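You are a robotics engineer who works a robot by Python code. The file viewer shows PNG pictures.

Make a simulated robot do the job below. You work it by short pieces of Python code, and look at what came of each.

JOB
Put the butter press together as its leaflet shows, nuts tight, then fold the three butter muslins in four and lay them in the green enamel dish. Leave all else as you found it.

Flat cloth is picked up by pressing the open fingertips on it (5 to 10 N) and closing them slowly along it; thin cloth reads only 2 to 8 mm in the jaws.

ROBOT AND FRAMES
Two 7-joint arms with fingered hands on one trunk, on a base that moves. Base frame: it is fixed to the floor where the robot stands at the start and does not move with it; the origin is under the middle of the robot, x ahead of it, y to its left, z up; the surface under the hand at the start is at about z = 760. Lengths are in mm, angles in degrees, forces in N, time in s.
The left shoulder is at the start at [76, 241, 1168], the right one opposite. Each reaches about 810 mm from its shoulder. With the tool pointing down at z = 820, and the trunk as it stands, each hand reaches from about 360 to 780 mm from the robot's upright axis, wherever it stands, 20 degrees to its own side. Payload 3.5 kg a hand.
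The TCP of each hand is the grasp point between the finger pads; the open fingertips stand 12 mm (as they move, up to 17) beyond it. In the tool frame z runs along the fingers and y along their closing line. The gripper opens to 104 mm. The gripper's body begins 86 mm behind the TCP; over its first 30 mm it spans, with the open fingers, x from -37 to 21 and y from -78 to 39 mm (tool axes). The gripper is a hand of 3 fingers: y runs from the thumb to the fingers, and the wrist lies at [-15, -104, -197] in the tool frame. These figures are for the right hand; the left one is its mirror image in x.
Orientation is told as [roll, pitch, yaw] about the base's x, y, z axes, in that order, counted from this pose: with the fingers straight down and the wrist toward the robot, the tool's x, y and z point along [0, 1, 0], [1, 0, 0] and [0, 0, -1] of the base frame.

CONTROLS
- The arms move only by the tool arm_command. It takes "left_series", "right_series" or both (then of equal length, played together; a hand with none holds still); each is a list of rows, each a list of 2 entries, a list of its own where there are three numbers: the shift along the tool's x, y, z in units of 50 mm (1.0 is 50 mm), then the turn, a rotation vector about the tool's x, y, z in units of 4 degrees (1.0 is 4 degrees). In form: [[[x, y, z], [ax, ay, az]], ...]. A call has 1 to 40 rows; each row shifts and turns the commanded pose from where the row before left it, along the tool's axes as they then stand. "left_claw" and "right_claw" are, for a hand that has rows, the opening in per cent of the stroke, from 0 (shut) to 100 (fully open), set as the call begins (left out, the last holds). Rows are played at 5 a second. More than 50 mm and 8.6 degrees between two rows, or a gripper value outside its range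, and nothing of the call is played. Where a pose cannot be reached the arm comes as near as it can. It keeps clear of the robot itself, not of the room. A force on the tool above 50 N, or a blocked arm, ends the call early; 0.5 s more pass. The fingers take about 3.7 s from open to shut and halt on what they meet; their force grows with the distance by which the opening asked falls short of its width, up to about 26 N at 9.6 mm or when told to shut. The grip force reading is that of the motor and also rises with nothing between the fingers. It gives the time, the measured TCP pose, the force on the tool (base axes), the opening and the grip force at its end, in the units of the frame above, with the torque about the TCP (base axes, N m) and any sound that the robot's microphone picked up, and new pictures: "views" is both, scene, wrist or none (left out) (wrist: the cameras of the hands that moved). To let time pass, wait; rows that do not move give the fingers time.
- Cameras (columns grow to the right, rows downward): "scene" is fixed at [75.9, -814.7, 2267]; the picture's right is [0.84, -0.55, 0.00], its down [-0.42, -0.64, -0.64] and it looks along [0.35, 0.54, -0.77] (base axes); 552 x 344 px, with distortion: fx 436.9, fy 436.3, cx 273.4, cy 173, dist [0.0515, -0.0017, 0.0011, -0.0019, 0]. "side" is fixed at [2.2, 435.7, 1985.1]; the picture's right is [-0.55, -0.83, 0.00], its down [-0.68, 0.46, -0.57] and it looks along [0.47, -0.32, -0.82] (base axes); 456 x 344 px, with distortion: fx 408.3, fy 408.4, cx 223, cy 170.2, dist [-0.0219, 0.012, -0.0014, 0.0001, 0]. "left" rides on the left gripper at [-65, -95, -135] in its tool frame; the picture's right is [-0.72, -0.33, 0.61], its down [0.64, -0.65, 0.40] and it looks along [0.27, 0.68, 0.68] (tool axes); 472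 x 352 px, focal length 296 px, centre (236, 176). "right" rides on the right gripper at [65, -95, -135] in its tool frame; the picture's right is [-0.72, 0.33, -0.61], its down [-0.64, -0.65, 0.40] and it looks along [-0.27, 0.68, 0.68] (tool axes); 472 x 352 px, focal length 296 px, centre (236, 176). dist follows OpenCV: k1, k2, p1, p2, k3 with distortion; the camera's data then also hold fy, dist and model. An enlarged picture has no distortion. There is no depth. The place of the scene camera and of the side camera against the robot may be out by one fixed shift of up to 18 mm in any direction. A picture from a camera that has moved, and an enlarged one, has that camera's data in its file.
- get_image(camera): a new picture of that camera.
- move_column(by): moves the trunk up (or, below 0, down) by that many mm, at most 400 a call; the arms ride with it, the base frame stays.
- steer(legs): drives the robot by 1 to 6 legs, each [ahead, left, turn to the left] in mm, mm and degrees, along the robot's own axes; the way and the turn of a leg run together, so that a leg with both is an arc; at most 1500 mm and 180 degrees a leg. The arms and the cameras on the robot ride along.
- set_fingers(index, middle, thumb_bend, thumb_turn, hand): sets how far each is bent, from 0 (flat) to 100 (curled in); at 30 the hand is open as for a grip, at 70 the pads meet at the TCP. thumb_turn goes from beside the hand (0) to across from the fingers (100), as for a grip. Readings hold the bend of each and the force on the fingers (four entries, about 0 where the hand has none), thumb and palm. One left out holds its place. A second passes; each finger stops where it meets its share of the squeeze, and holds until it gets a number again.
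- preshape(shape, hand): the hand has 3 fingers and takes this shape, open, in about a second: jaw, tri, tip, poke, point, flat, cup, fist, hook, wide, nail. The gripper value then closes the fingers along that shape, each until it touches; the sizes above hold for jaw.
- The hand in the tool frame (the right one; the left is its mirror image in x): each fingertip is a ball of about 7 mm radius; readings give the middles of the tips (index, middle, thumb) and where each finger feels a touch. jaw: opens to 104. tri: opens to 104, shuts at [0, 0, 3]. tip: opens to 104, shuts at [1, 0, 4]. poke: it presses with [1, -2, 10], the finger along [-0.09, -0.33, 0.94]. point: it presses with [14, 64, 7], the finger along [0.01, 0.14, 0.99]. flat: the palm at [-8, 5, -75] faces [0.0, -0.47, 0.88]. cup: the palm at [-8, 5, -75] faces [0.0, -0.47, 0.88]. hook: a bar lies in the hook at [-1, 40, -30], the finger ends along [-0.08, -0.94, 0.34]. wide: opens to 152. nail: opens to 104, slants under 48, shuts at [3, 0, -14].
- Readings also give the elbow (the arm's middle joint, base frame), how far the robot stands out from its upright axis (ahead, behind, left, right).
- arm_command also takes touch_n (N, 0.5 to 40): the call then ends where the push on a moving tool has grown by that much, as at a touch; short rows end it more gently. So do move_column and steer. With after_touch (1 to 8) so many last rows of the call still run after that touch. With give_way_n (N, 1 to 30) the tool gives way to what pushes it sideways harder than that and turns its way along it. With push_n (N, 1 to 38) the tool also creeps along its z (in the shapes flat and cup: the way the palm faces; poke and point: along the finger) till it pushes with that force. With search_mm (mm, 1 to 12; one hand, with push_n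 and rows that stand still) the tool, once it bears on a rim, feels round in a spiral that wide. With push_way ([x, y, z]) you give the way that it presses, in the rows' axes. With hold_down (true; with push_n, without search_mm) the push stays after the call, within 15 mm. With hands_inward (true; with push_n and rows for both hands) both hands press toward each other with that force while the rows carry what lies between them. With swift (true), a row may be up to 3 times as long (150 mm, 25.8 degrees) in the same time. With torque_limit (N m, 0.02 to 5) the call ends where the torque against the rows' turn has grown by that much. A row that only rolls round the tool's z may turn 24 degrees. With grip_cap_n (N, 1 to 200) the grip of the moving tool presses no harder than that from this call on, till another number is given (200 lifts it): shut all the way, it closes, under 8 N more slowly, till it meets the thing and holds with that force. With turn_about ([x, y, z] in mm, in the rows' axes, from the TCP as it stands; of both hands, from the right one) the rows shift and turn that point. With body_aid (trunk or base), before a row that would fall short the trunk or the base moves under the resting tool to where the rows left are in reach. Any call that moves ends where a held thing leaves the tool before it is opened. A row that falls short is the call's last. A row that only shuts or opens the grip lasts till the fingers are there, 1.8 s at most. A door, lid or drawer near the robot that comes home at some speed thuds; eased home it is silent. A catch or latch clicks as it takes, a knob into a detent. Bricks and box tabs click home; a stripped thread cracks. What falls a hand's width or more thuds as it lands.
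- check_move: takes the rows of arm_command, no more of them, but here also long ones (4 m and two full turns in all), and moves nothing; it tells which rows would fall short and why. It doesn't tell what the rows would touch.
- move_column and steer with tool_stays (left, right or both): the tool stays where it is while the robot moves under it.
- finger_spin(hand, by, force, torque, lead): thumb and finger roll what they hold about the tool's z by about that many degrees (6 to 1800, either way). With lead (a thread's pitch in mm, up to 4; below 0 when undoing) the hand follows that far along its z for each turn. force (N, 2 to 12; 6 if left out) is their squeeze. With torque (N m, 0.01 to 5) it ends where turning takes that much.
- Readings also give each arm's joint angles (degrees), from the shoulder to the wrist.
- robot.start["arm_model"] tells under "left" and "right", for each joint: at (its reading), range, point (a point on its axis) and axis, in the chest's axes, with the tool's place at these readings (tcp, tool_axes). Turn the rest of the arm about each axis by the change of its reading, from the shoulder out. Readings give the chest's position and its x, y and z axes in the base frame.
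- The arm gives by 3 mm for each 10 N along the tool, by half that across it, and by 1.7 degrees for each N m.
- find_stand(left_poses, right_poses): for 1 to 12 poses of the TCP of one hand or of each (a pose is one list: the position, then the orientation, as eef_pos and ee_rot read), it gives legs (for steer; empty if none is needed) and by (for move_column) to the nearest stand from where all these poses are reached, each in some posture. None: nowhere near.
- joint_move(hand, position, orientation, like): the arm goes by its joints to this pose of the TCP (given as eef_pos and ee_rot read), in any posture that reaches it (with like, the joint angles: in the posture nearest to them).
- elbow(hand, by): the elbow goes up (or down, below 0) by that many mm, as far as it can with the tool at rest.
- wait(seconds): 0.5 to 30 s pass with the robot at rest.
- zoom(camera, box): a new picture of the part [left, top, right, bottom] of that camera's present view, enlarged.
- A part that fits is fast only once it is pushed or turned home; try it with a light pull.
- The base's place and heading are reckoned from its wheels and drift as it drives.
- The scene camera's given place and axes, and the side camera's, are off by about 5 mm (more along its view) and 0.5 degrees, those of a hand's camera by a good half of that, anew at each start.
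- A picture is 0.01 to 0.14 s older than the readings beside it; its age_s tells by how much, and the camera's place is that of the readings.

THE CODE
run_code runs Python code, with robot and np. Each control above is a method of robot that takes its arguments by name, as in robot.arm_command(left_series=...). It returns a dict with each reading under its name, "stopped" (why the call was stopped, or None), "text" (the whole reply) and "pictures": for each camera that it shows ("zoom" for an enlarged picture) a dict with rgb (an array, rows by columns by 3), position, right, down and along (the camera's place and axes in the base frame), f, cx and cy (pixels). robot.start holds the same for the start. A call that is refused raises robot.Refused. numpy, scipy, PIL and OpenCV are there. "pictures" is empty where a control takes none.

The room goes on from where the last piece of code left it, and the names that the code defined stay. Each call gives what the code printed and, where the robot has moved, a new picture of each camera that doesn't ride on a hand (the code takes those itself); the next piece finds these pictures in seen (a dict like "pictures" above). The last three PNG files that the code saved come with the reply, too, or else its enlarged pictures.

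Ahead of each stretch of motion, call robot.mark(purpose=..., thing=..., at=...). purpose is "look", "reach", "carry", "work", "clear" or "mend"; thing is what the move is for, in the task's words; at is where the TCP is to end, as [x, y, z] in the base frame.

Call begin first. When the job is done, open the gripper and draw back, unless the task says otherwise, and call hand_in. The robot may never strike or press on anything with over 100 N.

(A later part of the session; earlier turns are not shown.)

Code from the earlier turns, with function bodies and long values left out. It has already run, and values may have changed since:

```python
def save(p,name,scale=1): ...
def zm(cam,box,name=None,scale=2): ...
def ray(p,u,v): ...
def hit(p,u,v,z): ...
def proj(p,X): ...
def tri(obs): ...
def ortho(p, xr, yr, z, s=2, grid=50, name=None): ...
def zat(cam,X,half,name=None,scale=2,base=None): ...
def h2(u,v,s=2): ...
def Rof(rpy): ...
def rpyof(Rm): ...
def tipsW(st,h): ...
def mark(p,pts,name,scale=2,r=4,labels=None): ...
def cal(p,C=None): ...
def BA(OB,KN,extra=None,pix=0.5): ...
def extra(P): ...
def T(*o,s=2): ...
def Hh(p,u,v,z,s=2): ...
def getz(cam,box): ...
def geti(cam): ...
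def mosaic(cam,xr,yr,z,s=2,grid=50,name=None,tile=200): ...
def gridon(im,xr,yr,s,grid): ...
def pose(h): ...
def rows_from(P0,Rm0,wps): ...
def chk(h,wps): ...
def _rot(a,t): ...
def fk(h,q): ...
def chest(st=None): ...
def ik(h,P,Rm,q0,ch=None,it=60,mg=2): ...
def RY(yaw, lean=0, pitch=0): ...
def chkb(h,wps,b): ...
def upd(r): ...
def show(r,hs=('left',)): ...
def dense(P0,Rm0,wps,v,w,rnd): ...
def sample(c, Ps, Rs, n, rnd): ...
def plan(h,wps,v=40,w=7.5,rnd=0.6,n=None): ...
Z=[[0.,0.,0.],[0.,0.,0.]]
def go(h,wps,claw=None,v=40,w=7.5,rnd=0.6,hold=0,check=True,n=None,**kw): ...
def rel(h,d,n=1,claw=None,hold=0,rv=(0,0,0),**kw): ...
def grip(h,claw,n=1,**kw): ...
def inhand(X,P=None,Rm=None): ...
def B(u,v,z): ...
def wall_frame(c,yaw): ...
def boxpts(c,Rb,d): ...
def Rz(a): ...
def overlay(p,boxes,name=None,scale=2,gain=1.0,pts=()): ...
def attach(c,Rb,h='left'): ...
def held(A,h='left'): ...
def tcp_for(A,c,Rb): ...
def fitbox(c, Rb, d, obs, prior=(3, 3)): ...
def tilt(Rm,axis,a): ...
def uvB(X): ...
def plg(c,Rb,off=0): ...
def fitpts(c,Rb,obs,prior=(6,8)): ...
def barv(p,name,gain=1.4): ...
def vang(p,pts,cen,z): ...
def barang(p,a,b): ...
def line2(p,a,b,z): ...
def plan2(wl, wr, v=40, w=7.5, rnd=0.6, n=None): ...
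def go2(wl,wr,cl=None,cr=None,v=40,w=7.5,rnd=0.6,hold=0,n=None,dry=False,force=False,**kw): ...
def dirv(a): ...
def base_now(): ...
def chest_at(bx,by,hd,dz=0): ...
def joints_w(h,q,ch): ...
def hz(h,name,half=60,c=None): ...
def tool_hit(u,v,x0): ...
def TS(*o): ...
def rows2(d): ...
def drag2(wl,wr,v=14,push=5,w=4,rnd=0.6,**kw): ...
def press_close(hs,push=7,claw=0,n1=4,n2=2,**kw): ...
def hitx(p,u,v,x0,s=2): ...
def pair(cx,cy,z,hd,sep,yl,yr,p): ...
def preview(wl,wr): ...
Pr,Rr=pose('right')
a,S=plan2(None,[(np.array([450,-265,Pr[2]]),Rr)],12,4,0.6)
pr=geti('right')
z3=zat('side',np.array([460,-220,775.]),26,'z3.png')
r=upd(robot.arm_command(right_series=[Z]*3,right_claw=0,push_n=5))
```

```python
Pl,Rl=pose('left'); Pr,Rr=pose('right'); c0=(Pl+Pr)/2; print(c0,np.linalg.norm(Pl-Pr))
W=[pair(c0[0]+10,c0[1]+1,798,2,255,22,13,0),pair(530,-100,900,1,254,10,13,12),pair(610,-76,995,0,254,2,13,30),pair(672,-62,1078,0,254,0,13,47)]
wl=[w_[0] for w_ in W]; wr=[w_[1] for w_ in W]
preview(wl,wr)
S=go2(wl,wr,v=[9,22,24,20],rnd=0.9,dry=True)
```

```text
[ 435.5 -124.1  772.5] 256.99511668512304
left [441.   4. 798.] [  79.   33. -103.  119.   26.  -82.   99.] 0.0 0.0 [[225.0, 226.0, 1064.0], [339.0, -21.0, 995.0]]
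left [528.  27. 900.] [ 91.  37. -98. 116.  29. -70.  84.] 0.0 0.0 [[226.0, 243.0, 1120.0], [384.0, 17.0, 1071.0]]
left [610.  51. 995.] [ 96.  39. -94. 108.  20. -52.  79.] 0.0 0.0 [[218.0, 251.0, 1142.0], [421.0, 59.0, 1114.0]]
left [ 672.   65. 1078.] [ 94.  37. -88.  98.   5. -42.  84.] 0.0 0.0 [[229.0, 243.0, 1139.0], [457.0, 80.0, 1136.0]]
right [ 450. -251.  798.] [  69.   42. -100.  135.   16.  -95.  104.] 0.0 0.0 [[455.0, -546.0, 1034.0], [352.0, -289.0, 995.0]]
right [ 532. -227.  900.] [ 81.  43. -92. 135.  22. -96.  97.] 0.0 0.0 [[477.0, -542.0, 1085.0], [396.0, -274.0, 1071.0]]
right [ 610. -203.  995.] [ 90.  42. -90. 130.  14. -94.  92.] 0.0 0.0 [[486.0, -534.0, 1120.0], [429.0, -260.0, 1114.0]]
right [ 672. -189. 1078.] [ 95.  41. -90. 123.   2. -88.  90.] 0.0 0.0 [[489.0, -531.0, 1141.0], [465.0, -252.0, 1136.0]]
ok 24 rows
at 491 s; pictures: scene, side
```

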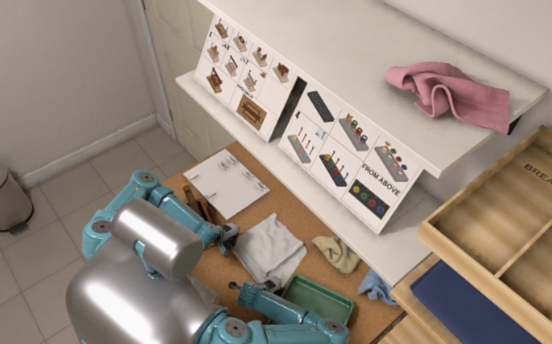

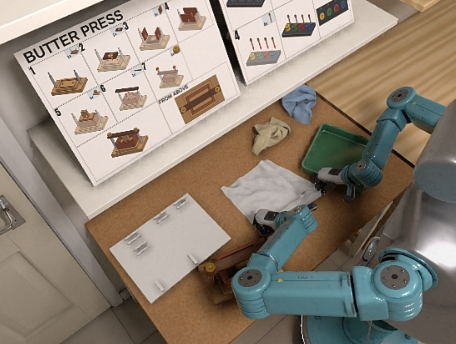

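```python
robot.mark(purpose='work',thing='grey butter muslin',at=[672.,65.,1078.])
r=go2(wl,wr,v=[9,22,24,20],w=6,rnd=0.9,hold=2)
pl=geti('left'); pr=geti('right'); save(pr,'r.png',2)
zc=zat('scene',np.array([670,-60,900.]),70,'zc.png'); zc['cam']='scene'
zs=zat('side',np.array([670,-60,900.]),80,'zs.png'); zs['cam']='side'
```

```text
t 496.5 stopped: None
left pos [673.5, 65.7, 1073.4] rot [-0.1, -46.7, 0.1] F [-2.3, 0.9, 0.5] T [0.0, 0.02, -0.18] gap 0.0 gf 26.1 tips [[-6.3, -2.5, 1.5], [10.4, 2.0, 1.7], [2.7, -6.8, 0.4]] ff [0.0, 0.1, 0.0, 0.1, 0.0, 0.1] q [93.4, 36.6, -86.8, 97.5, 4.8, -41.6, 82.7]
right pos [673.2, -189.4, 1076.0] rot [-0.2, -47.1, 12.9] F [-0.2, -0.9, 0.2] T [0.02, 0.04, 0.17] gap 0.0 gf 26.5 tips [[4.1, 10.6, 3.2], [-10.0, -2.8, 2.8], [2.3, 1.4, 2.1]] ff [0.0, 0.0, 0.0, 0.0, 0.0, 0.0] q [94.9, 41.3, -90.2, 122.5, 1.2, -87.9, 90.6]
left_mean force: [-2.1, 0.8, 0.47] | right_mean force: [-0.18, -0.92, 0.38] | left joints allow a turn about the tool's z of: [330.0, -170.0] | right joints allow a turn about the tool's z of: [40.0, -80.0]
elbows [230.0, 242.0, 1134.0] [490.0, -530.0, 1140.0]
at 497 s; pictures: scene, side, r.png, zc.png, zs.png
```

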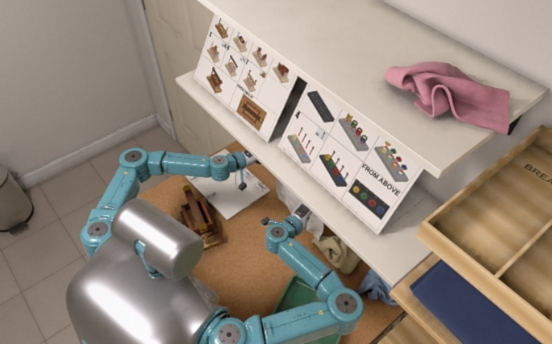

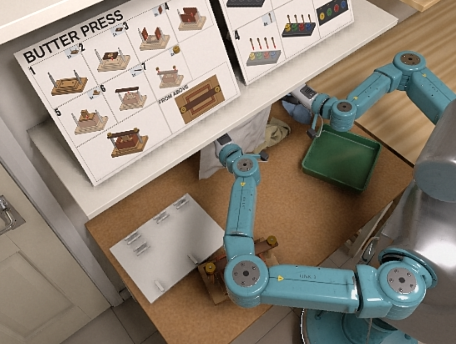

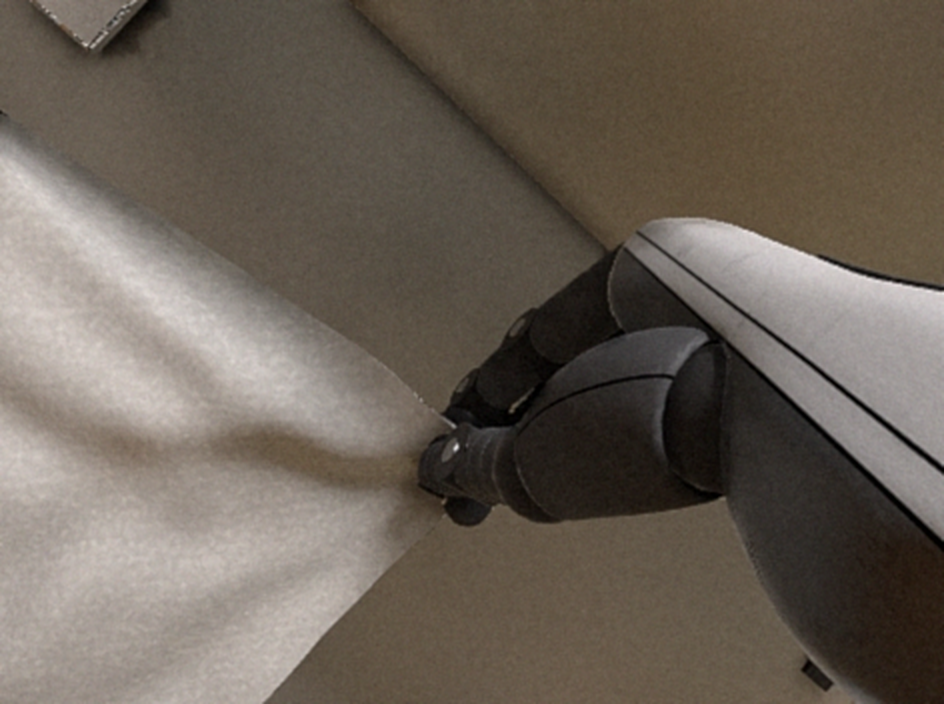

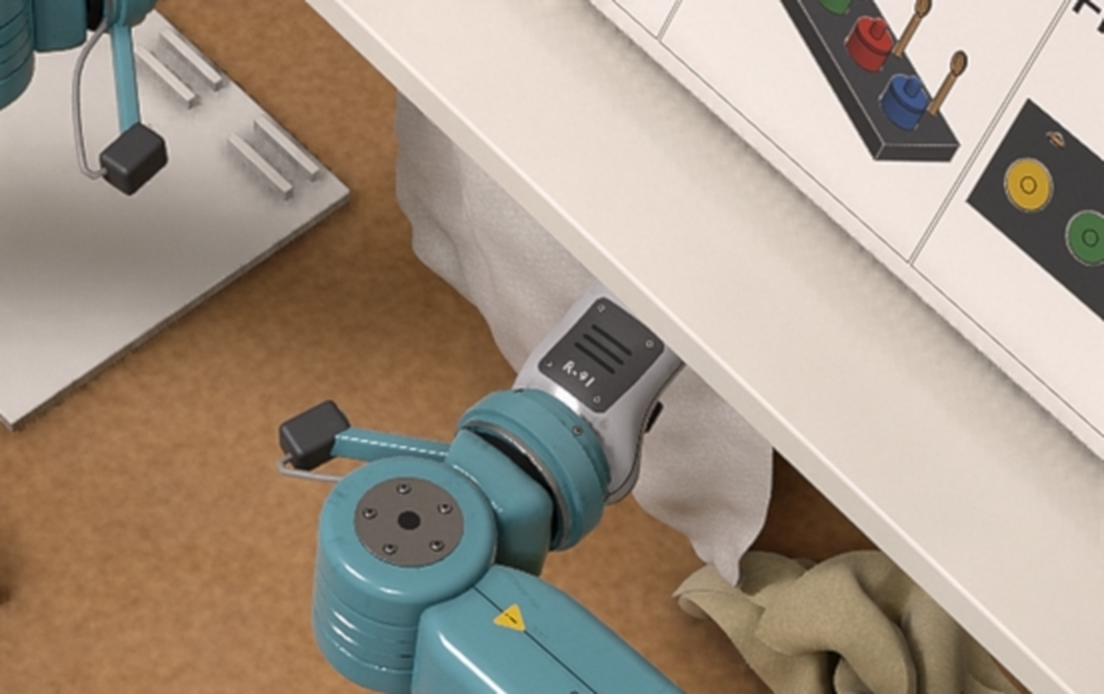

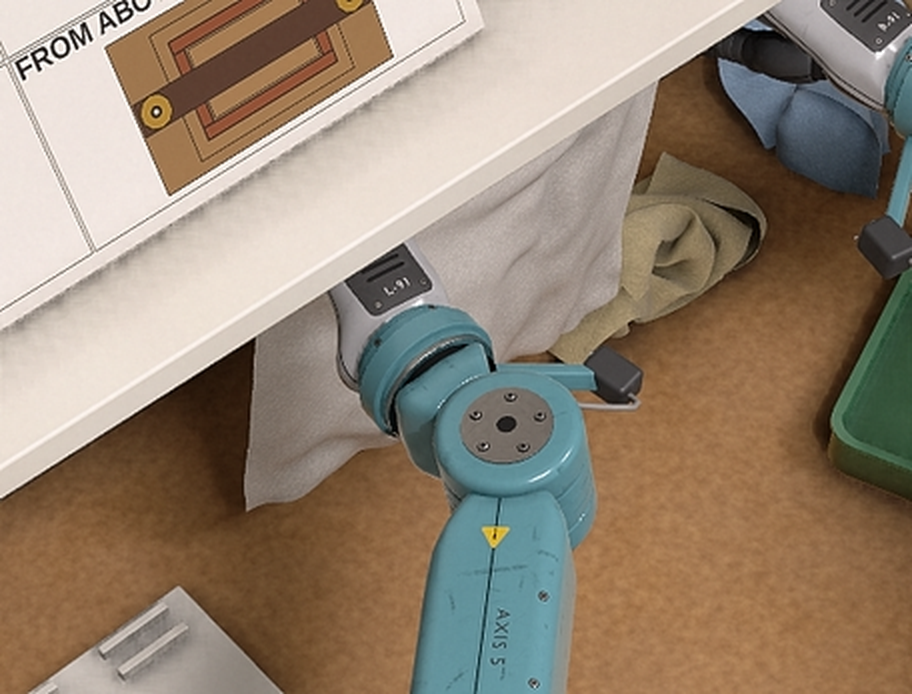

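```python
print('g1',TS((zs,247,510),(zc,415,252)))
print('g4',TS((zs,618,298),(zc,738,587)))
print('mid?',TS((zs,300,497),(zc,470,300)))
save(pl,'l.png',2)
z3=zat('side',np.array([670,60,800.]),25,'z3.png'); z3['cam']='side'
z2=zat('scene',np.array([675,-180,810.]),22,'z2.png'); z2['cam']='scene'
```

```text
g1 (array([705.1,  83.3, 784.3]), array([6.7, 6.7]))
g4 (array([ 701.8, -189.1,  816.6]), array([1.4, 1.4]))
mid? (array([710.5,  46.7, 770.8]), array([0.1, 0.1]))
at 497 s; pictures: l.png, z3.png, z2.png
```

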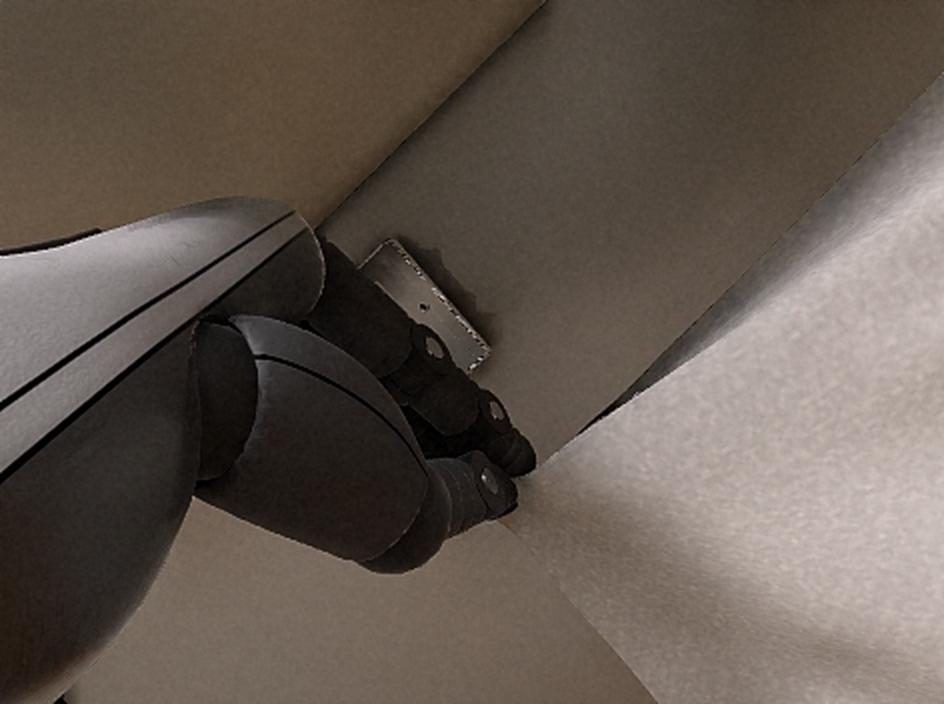

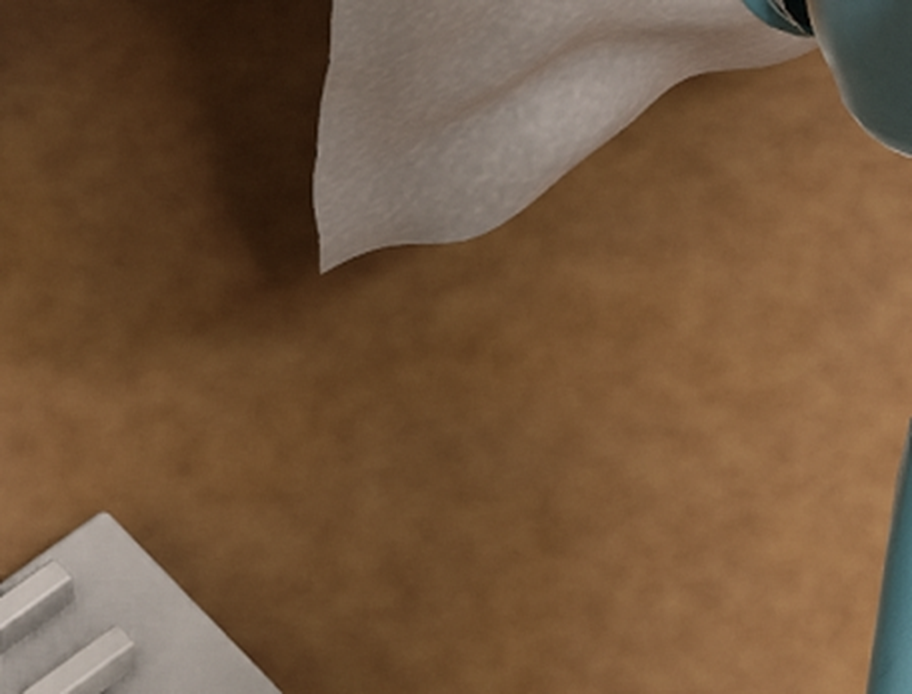

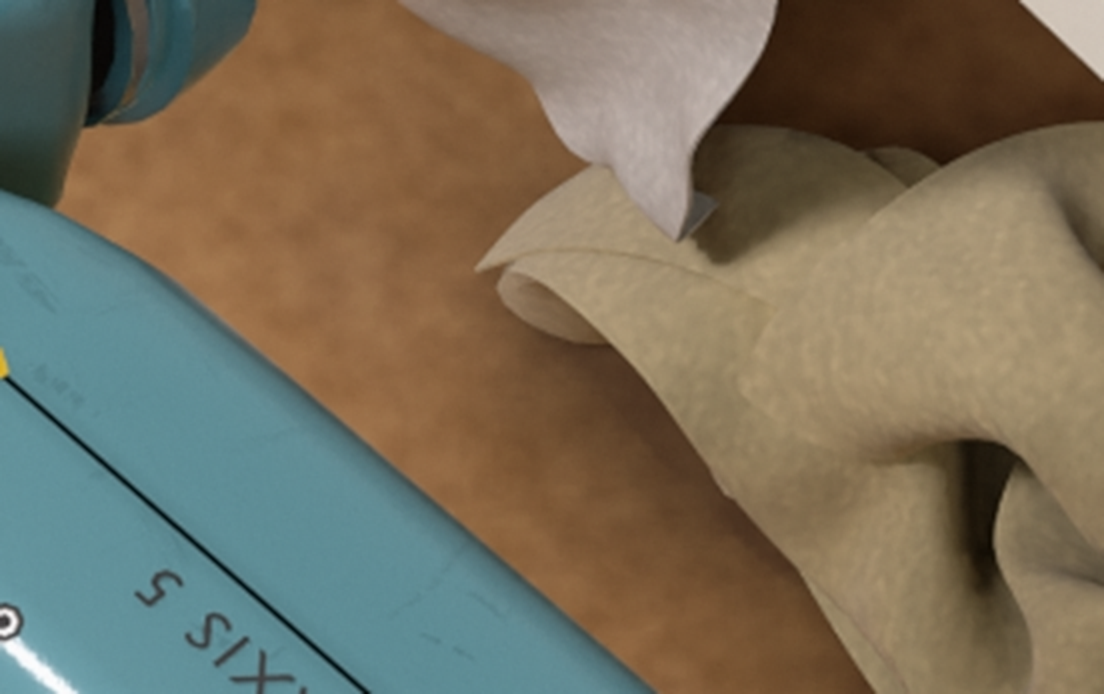

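```python
W=[pair(648,-62,1060,0,255,0,13,44),pair(575,-62,975,0,255,0,14,26),pair(505,-62,903,0,255,0,16,8)]
wl=[w_[0] for w_ in W]; wr=[w_[1] for w_ in W]
robot.mark(purpose='work',thing='grey butter muslin',at=[505.,65.,903.])
r=go2(wl,wr,v=[12,20,20],w=6,rnd=0.9)
pl=geti('left'); pr=geti('right'); save(pr,'r.png',2)
m=mosaic('side',(460,760),(-280,160),761,2.1,20,'m.png',tile=220)
m=mosaic('scene',(460,760),(-280,160),761,2.1,20,'m2.png',tile=220)
```

```text
t 500.9 stopped: None
left pos [504.8, 65.7, 902.3] rot [0.0, -8.3, -0.2] F [-0.4, -0.2, 0.5] T [-0.02, -0.04, -0.05] gap 0.0 gf 26.3 tips [[-6.5, -2.4, 3.2], [10.2, 3.3, 2.8], [2.6, -5.3, 0.9]] ff [0.0, 0.0, 0.0, 0.1, 0.0, 0.0] q [96.2, 47.7, -101.9, 117.4, 38.7, -54.6, 69.1]
right pos [504.5, -189.6, 902.7] rot [-0.2, -7.9, 16.0] F [0.3, 0.9, 1.1] T [-0.1, 0.13, -0.03] gap 0.0 gf 26.2 tips [[3.4, 12.0, 4.3], [-10.5, -2.0, 3.2], [1.3, 2.5, 1.8]] ff [0.0, 0.0, 0.1, 0.1, 0.0, 0.1] q [80.6, 34.5, -88.9, 132.8, 27.3, -100.4, 95.3]
left joints allow a turn about the tool's z of: [30.0, -130.0] | right joints allow a turn about the tool's z of: [70.0, -260.0]
elbows [181.0, 275.0, 1142.0] [485.0, -500.0, 1076.0]
at 501 s; pictures: scene, side, r.png, m.png, m2.png
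```

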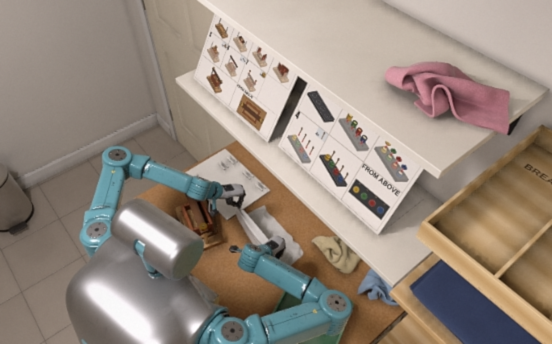

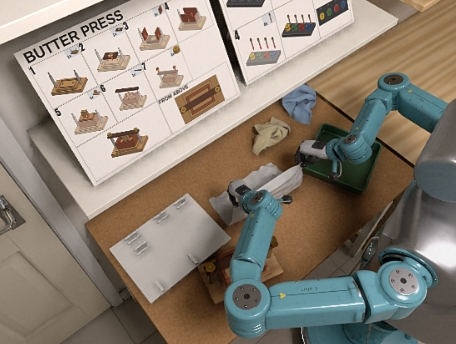

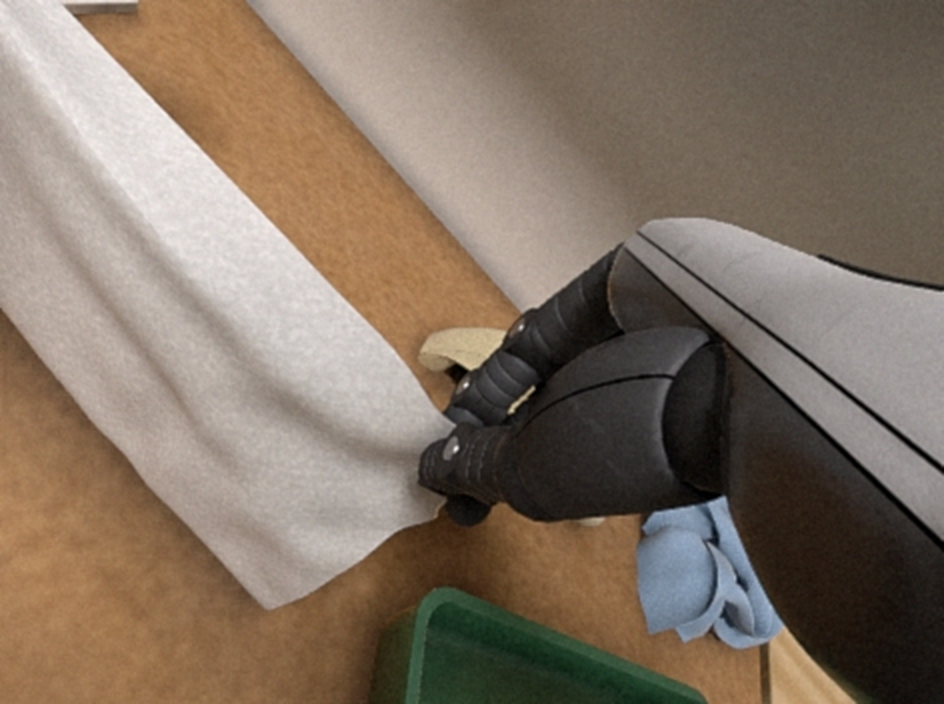

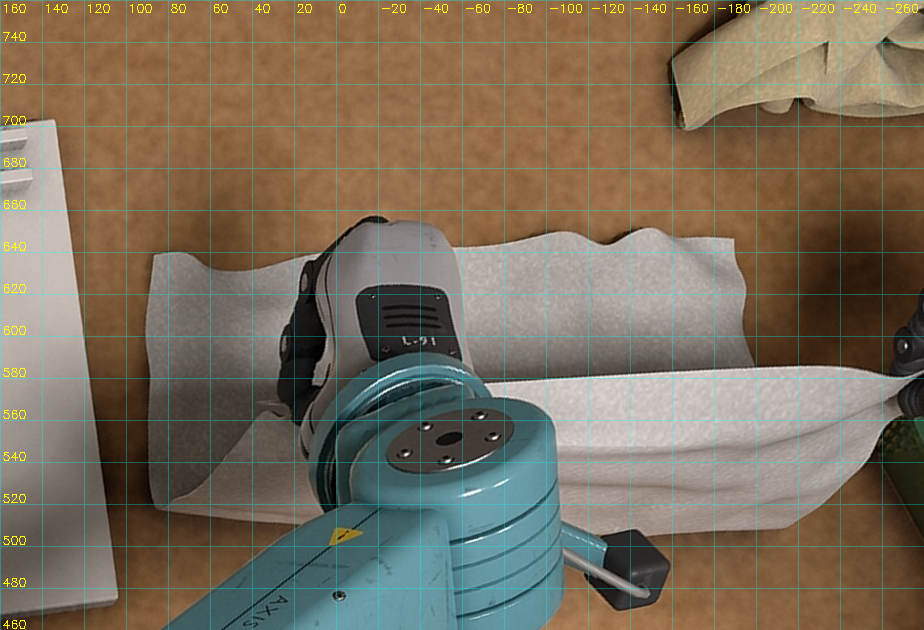

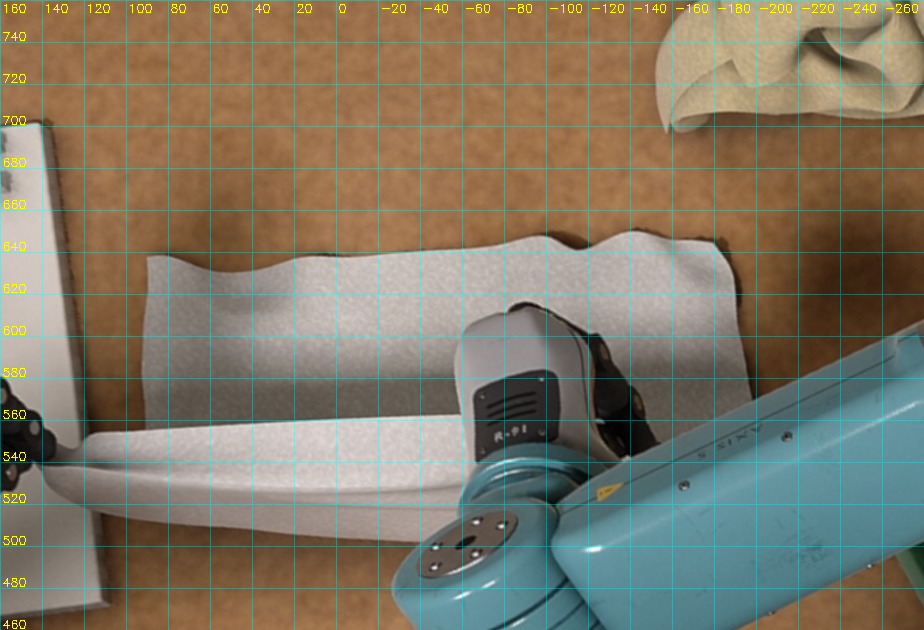

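```python
W=[pair(560,-56,884,1,256,0,15,6),pair(606,-52,840,2,257,0,14,3),pair(621,-50,788,2,257,0,13,0)]
wl=[w_[0] for w_ in W]; wr=[w_[1] for w_ in W]
robot.mark(purpose='work',thing='grey butter muslin',at=[617.,78.,788.])
r=go2(wl,wr,v=[18,18,13],w=6,rnd=0.9)
pl=geti('left'); pr=geti('right'); save(pr,'r.png',2); save(pl,'l.png',2)
m=mosaic('side',(460,720),(-260,140),761,2.3,20,'m.png',tile=200)
```

```text
t 504.9 stopped: None
left pos [615.6, 78.6, 787.8] rot [0.2, 0.1, 0.1] F [0.3, -2.0, -0.1] T [-0.02, -0.02, -0.03] gap 0.0 gf 26.1 tips [[-6.5, -2.4, 3.2], [10.2, 3.3, 2.8], [4.3, -4.5, 0.2]] ff [0.0, 0.0, 0.0, 0.0, 0.0, 0.0] q [87.5, 23.1, -105.5, 68.9, 58.3, -37.4, 46.5]
right pos [625.1, -178.0, 788.5] rot [0.0, 0.1, 13.2] F [-0.3, 2.4, 0.8] T [-0.08, -0.02, -0.03] gap 0.0 gf 26.4 tips [[3.4, 12.0, 4.3], [-10.5, -2.0, 3.2], [2.0, 3.4, 1.9]] ff [0.0, 0.1, 0.0, 0.1, 0.0, 0.0] q [75.2, 31.0, -90.4, 94.6, 30.8, -70.7, 82.2]
left joints allow a turn about the tool's z of: [10.0, -80.0] | right joints allow a turn about the tool's z of: [100.0, -50.0]
elbows [272.0, 190.0, 1094.0] [479.0, -485.0, 1049.0]
at 505 s; pictures: scene, side, r.png, l.png, m.png
```

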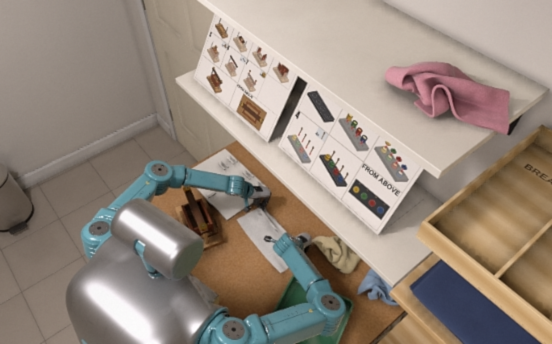

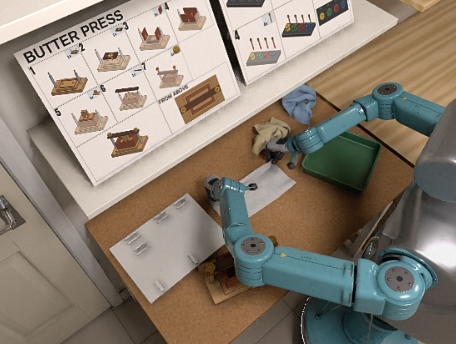

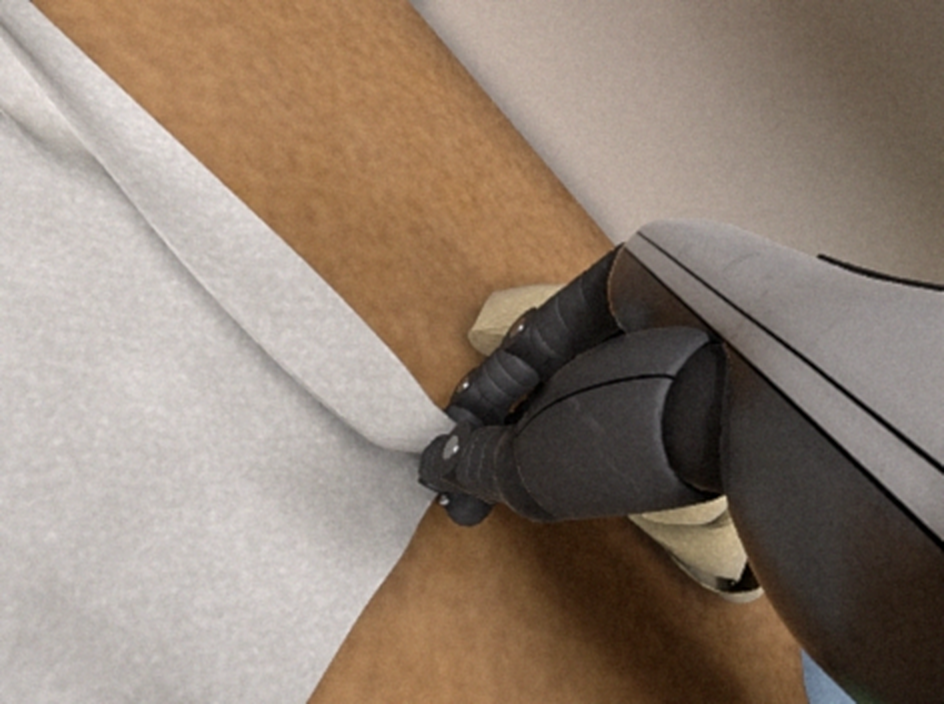

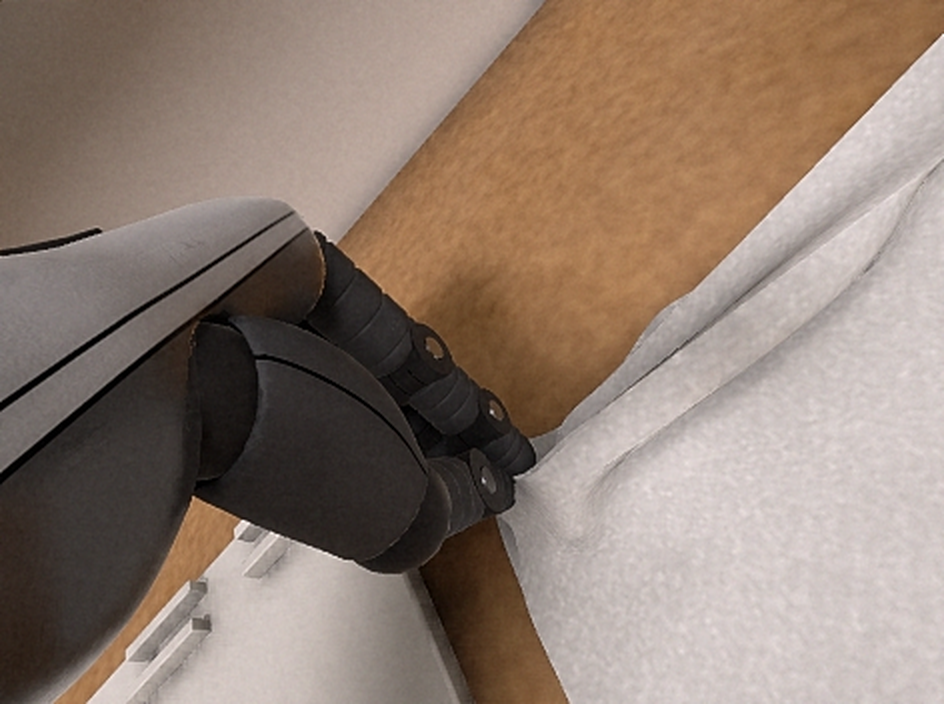

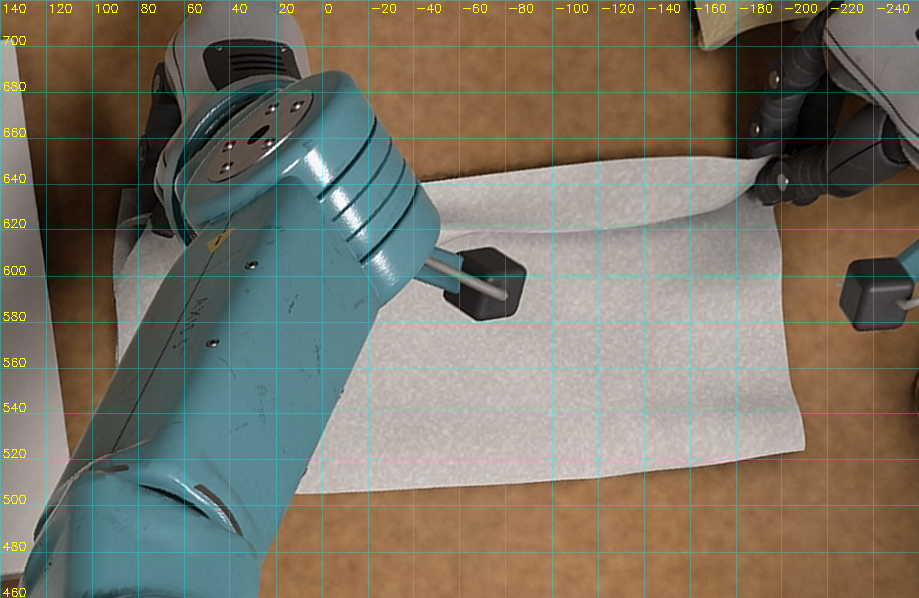

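```python
Pl,Rl=pose('left'); Pr,Rr=pose('right')
robot.mark(purpose='work',thing='grey butter muslin',at=[626.,-177.,777.])
r=go2([(np.array([617,78.5,777.]),Rl)],[(np.array([628,-177,777.]),Rr)],v=7,rnd=0.3)
Pr,Rr=pose('right')
robot.mark(purpose='clear',thing='grey butter muslin',at=[622.,-170.,815.])
rows=[Z]*2+rows_from(Pr,Rr,[(Pr+np.array([-6,6,38])*t,Rr) for t in (0.06,0.22,0.5,0.8,1)])
r=upd(robot.arm_command(right_series=rows,right_claw=22)); show(r,('left','right'))
zr=hz('right','zr.png',100,c=[620,-160,765])
z3=zat('side',np.array([620,-160,770.]),28,'z3.png'); z3['cam']='side'
```

```text
t 505.9 stopped: None
left pos [616.4, 78.8, 776.4] rot [0.2, 0.1, 0.1] F [0.0, -1.1, 0.5] T [-0.07, 0.0, -0.04] gap 0.0 gf 25.9 tips [[-6.5, -2.4, 3.2], [10.2, 3.3, 2.8], [4.3, -4.5, 0.2]] ff [0.0, 0.1, 0.0, 0.0, 0.0, 0.0] q [86.1, 22.2, -105.5, 66.8, 58.0, -36.3, 46.0]
right pos [627.9, -177.3, 777.6] rot [0.0, 0.1, 13.2] F [0.3, 1.7, 1.2] T [-0.05, -0.02, -0.03] gap 0.0 gf 25.4 tips [[3.4, 12.0, 4.3], [-10.5, -2.0, 3.2], [1.3, 2.4, 1.8]] ff [0.0, 0.1, 0.0, 0.1, 0.1, 0.0] q [74.2, 30.3, -90.6, 92.5, 29.9, -69.2, 82.0]
left joints allow a turn about the tool's z of: [10.0, -80.0] | right joints allow a turn about the tool's z of: [100.0, -50.0]
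elbows [274.0, 185.0, 1087.0] [477.0, -482.0, 1043.0]
t 508.4 stopped: None
left pos [617.3, 78.8, 776.5] rot [0.2, 0.1, 0.0] F [0.3, 0.5, 0.2] T [-0.07, 0.06, -0.09] gap 0.0 gf 26.1 tips [[-6.5, -2.4, 3.2], [10.2, 3.3, 2.8], [4.3, -4.5, 0.2]] ff [0.1, 0.0, 0.0, 0.0, 0.0, 0.1] q [86.2, 22.1, -105.5, 66.6, 58.1, -36.3, 45.8]
right pos [622.3, -171.3, 814.6] rot [-0.1, 0.2, 13.2] F [-0.1, 0.6, -0.2] T [-0.08, -0.05, -0.05] gap 23.2 gf 0.0 tips [[6.1, 18.1, 4.4], [-11.1, 17.4, 3.8], [0.0, -19.7, 2.5]] ff [0.0, 0.0, 0.0, 0.1, 0.0, 0.0] q [78.0, 30.8, -89.6, 97.1, 33.5, -74.0, 81.8]
right joints allow a turn about the tool's z of: [100.0, -130.0]
at 508 s; pictures: scene, side, zr.png, z3.png
```

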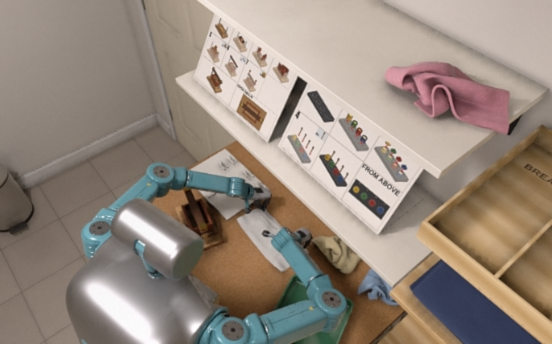

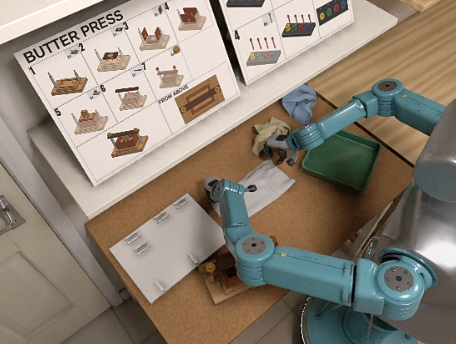

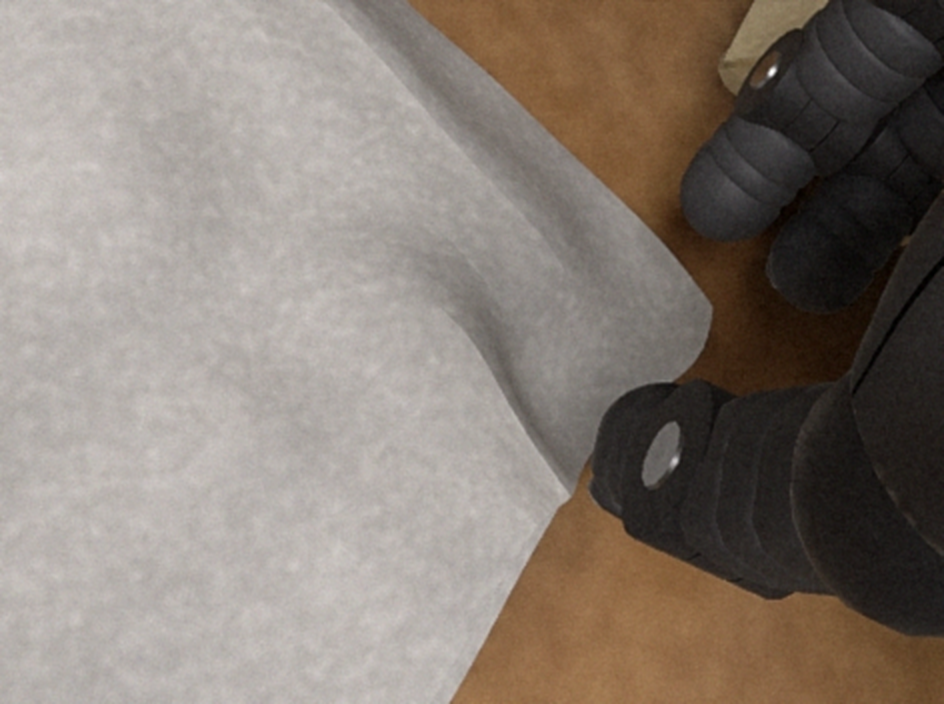

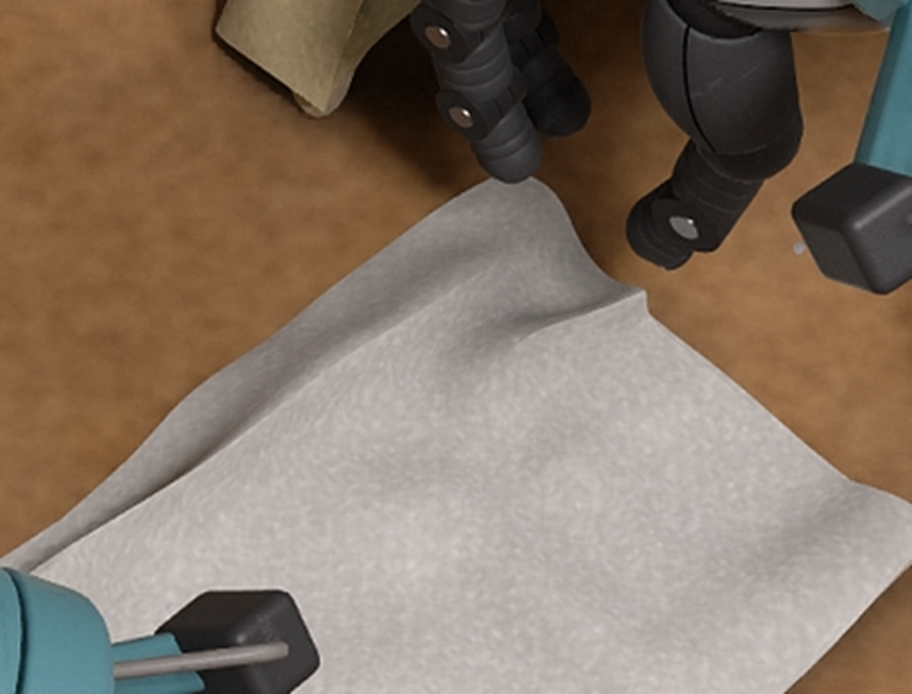

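```python
m=mosaic('side',(480,700),(-240,130),763,2.6,20,'m.png',tile=190)
m=mosaic('scene',(480,700),(-240,130),763,2.6,20,'m2.png',tile=190)
pl=geti('left'); save(pl,'l.png',2)
```

```text
at 508 s; pictures: m.png, m2.png, l.png
```

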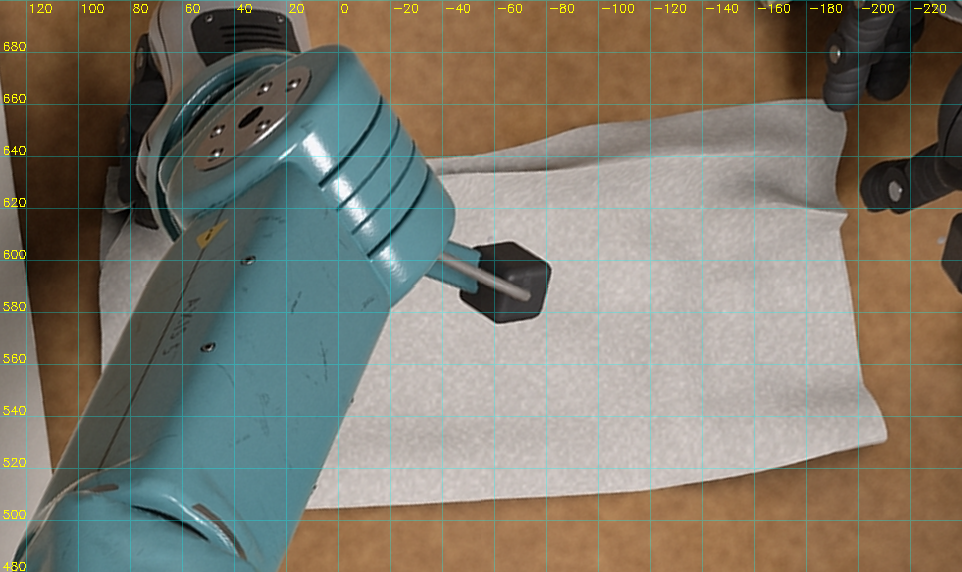

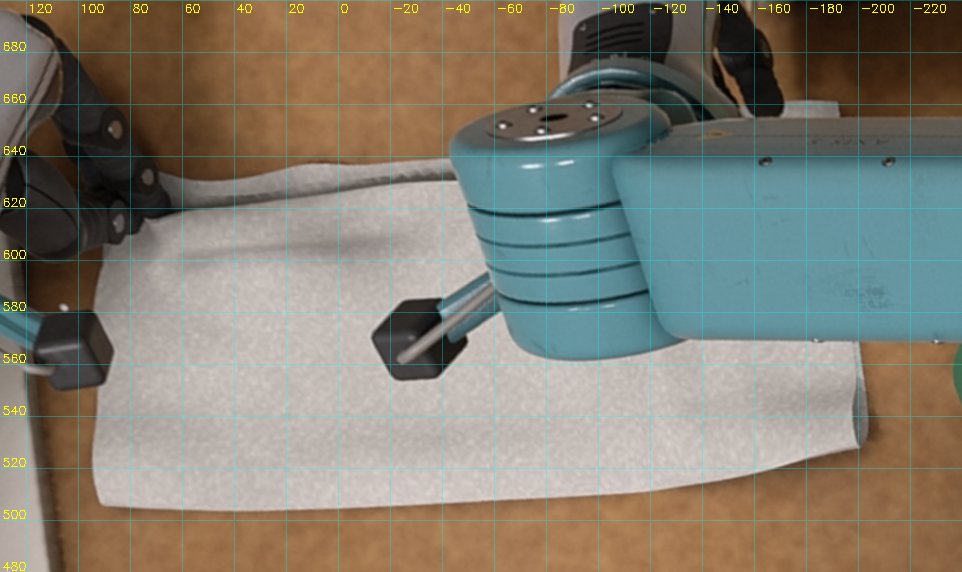

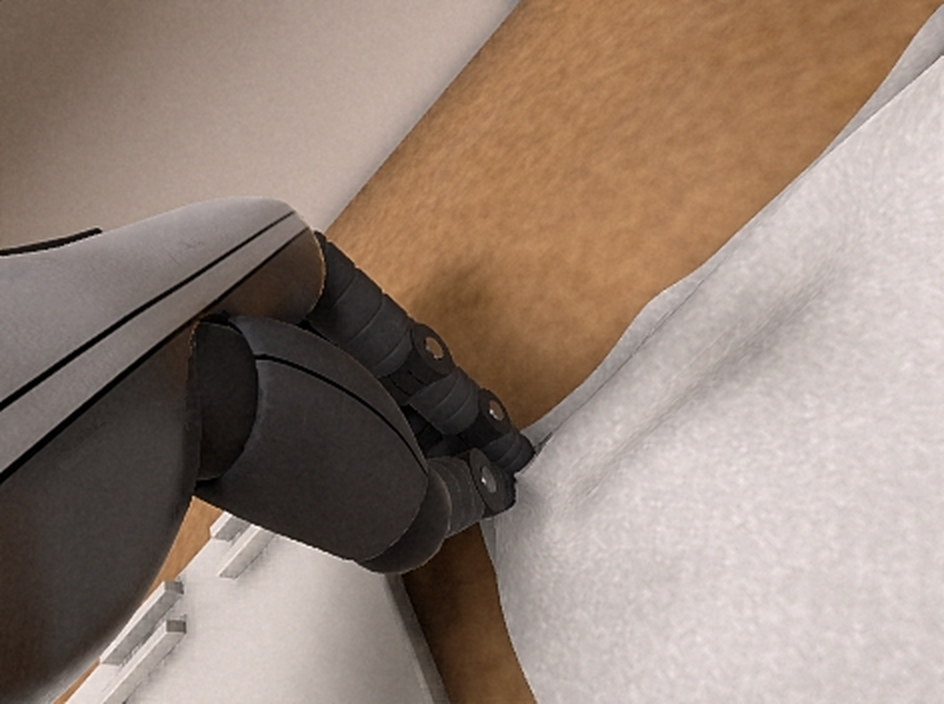

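```python
Pl,Rl=pose('left'); Pr,Rr=pose('right')
robot.mark(purpose='clear',thing='grey butter muslin',at=[600.,150.,860.])
r=upd(robot.arm_command(left_series=[Z]*3,left_claw=32)); show(r,('left',))
Pl,Rl=pose('left')
PF=np.array([566,-47,772.]); YF=95
wl=[(Pl+[4,2,32],Rl),(np.array([608,125,845.]),RY(-5)),(np.array([600,150,860.]),RY(-10))]
wr=[(Pr+[-8,12,8],RY(28)),(np.array([580,-85,828.]),RY(70)),(PF+[0,0,36],RY(YF))]
preview(wl,wr+[(PF,RY(YF))])
robot.mark(purpose='reach',thing='grey butter muslin',at=[float(v) for v in PF])
r=go2(wl,wr,cr=78,v=[10,22,18],w=7.5)
pr=geti('right'); save(pr,'r.png',2)
m=mosaic('side',(480,700),(-240,130),763,2.6,20,'m.png',tile=190)
m=mosaic('scene',(480,700),(-240,130),763,2.6,20,'m2.png',tile=190)
```

```text
t 509.9 stopped: None
left pos [617.4, 78.7, 776.6] rot [0.2, 0.1, 0.1] F [0.2, 0.4, 0.4] T [-0.04, 0.06, -0.05] gap 34.4 gf 0.1 tips [[-5.7, 22.5, 4.5], [10.9, 23.7, 4.5], [-1.4, -24.5, 2.7]] ff [0.0, 0.0, 0.0, 0.0, 0.1, 0.1] q [86.2, 22.1, -105.5, 66.6, 58.1, -36.3, 45.8]
left_mean force: [0.17, 0.54, 0.41] | right_mean force: [0.15, 0.46, -0.25] | left joints allow a turn about the tool's z of: [10.0, -80.0]
left [621.  81. 809.] [  90.   23. -105.   69.   61.  -39.   44.] 0.0 0.0 [[274.0, 192.0, 1105.0], [517.0, 95.0, 1006.0]]
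left [608. 125. 845.] [  94.   31. -104.   73.   73.  -38.   28.] 0.0 0.0 [[249.0, 224.0, 1127.0], [505.0, 149.0, 1042.0]]
left [600. 150. 860.] [  95.   35. -103.   72.   84.  -38.   12.] 0.1 0.0 [[236.0, 237.0, 1133.0], [500.0, 183.0, 1057.0]]
right [ 614. -159.  823.] [ 80.  33. -91.  99.  37. -64.  69.] 0.1 0.0 [[485.0, -494.0, 1071.0], [529.0, -222.0, 1020.0]]
right [580. -85. 828.] [ 87.  26. -98.  87.  68. -40.  19.] 0.0 0.0 [[496.0, -452.0, 1097.0], [558.0, -188.0, 1025.0]]
right [566. -47. 808.] [ 84.  16. -95.  68.  98. -42. -31.] 0.0 0.0 [[488.0, -400.0, 1079.0], [590.0, -150.0, 1005.0]]
right [566. -47. 772.] [ 80.  14. -95.  63.  99. -40. -36.] 0.0 0.0 [[480.0, -391.0, 1058.0], [590.0, -150.0, 969.0]]
t 513.4 stopped: None
left pos [600.5, 150.9, 859.9] rot [-0.3, 0.1, -10.0] F [-0.8, -0.6, -0.5] T [0.11, -0.11, 0.05] gap 34.4 gf 0.2 tips [[-5.7, 22.5, 4.5], [10.9, 23.7, 4.5], [-1.4, -24.5, 2.7]] ff [0.0, 0.1, 0.0, 0.0, 0.0, 0.1] q [94.8, 34.8, -102.8, 71.3, 84.6, -37.7, 11.3]
right pos [565.7, -46.7, 809.3] rot [0.2, -0.2, 94.9] F [0.0, 0.0, -0.1] T [0.0, -0.02, 0.01] gap 82.4 gf 0.0 tips [[6.1, 48.6, 4.6], [-10.8, 48.1, 4.1], [0.3, -48.7, 3.3]] ff [0.0, 0.1, 0.1, 0.1, 0.0, 0.0] q [81.1, 15.9, -90.1, 68.1, 94.1, -45.2, -30.9]
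left joints allow a turn about the tool's z of: [40.0, -110.0] | right joints allow a turn about the tool's z of: [10.0, -40.0]
elbows [236.0, 236.0, 1133.0] [485.0, -402.0, 1067.0]
at 513 s; pictures: scene, side, r.png, m.png, m2.png
```

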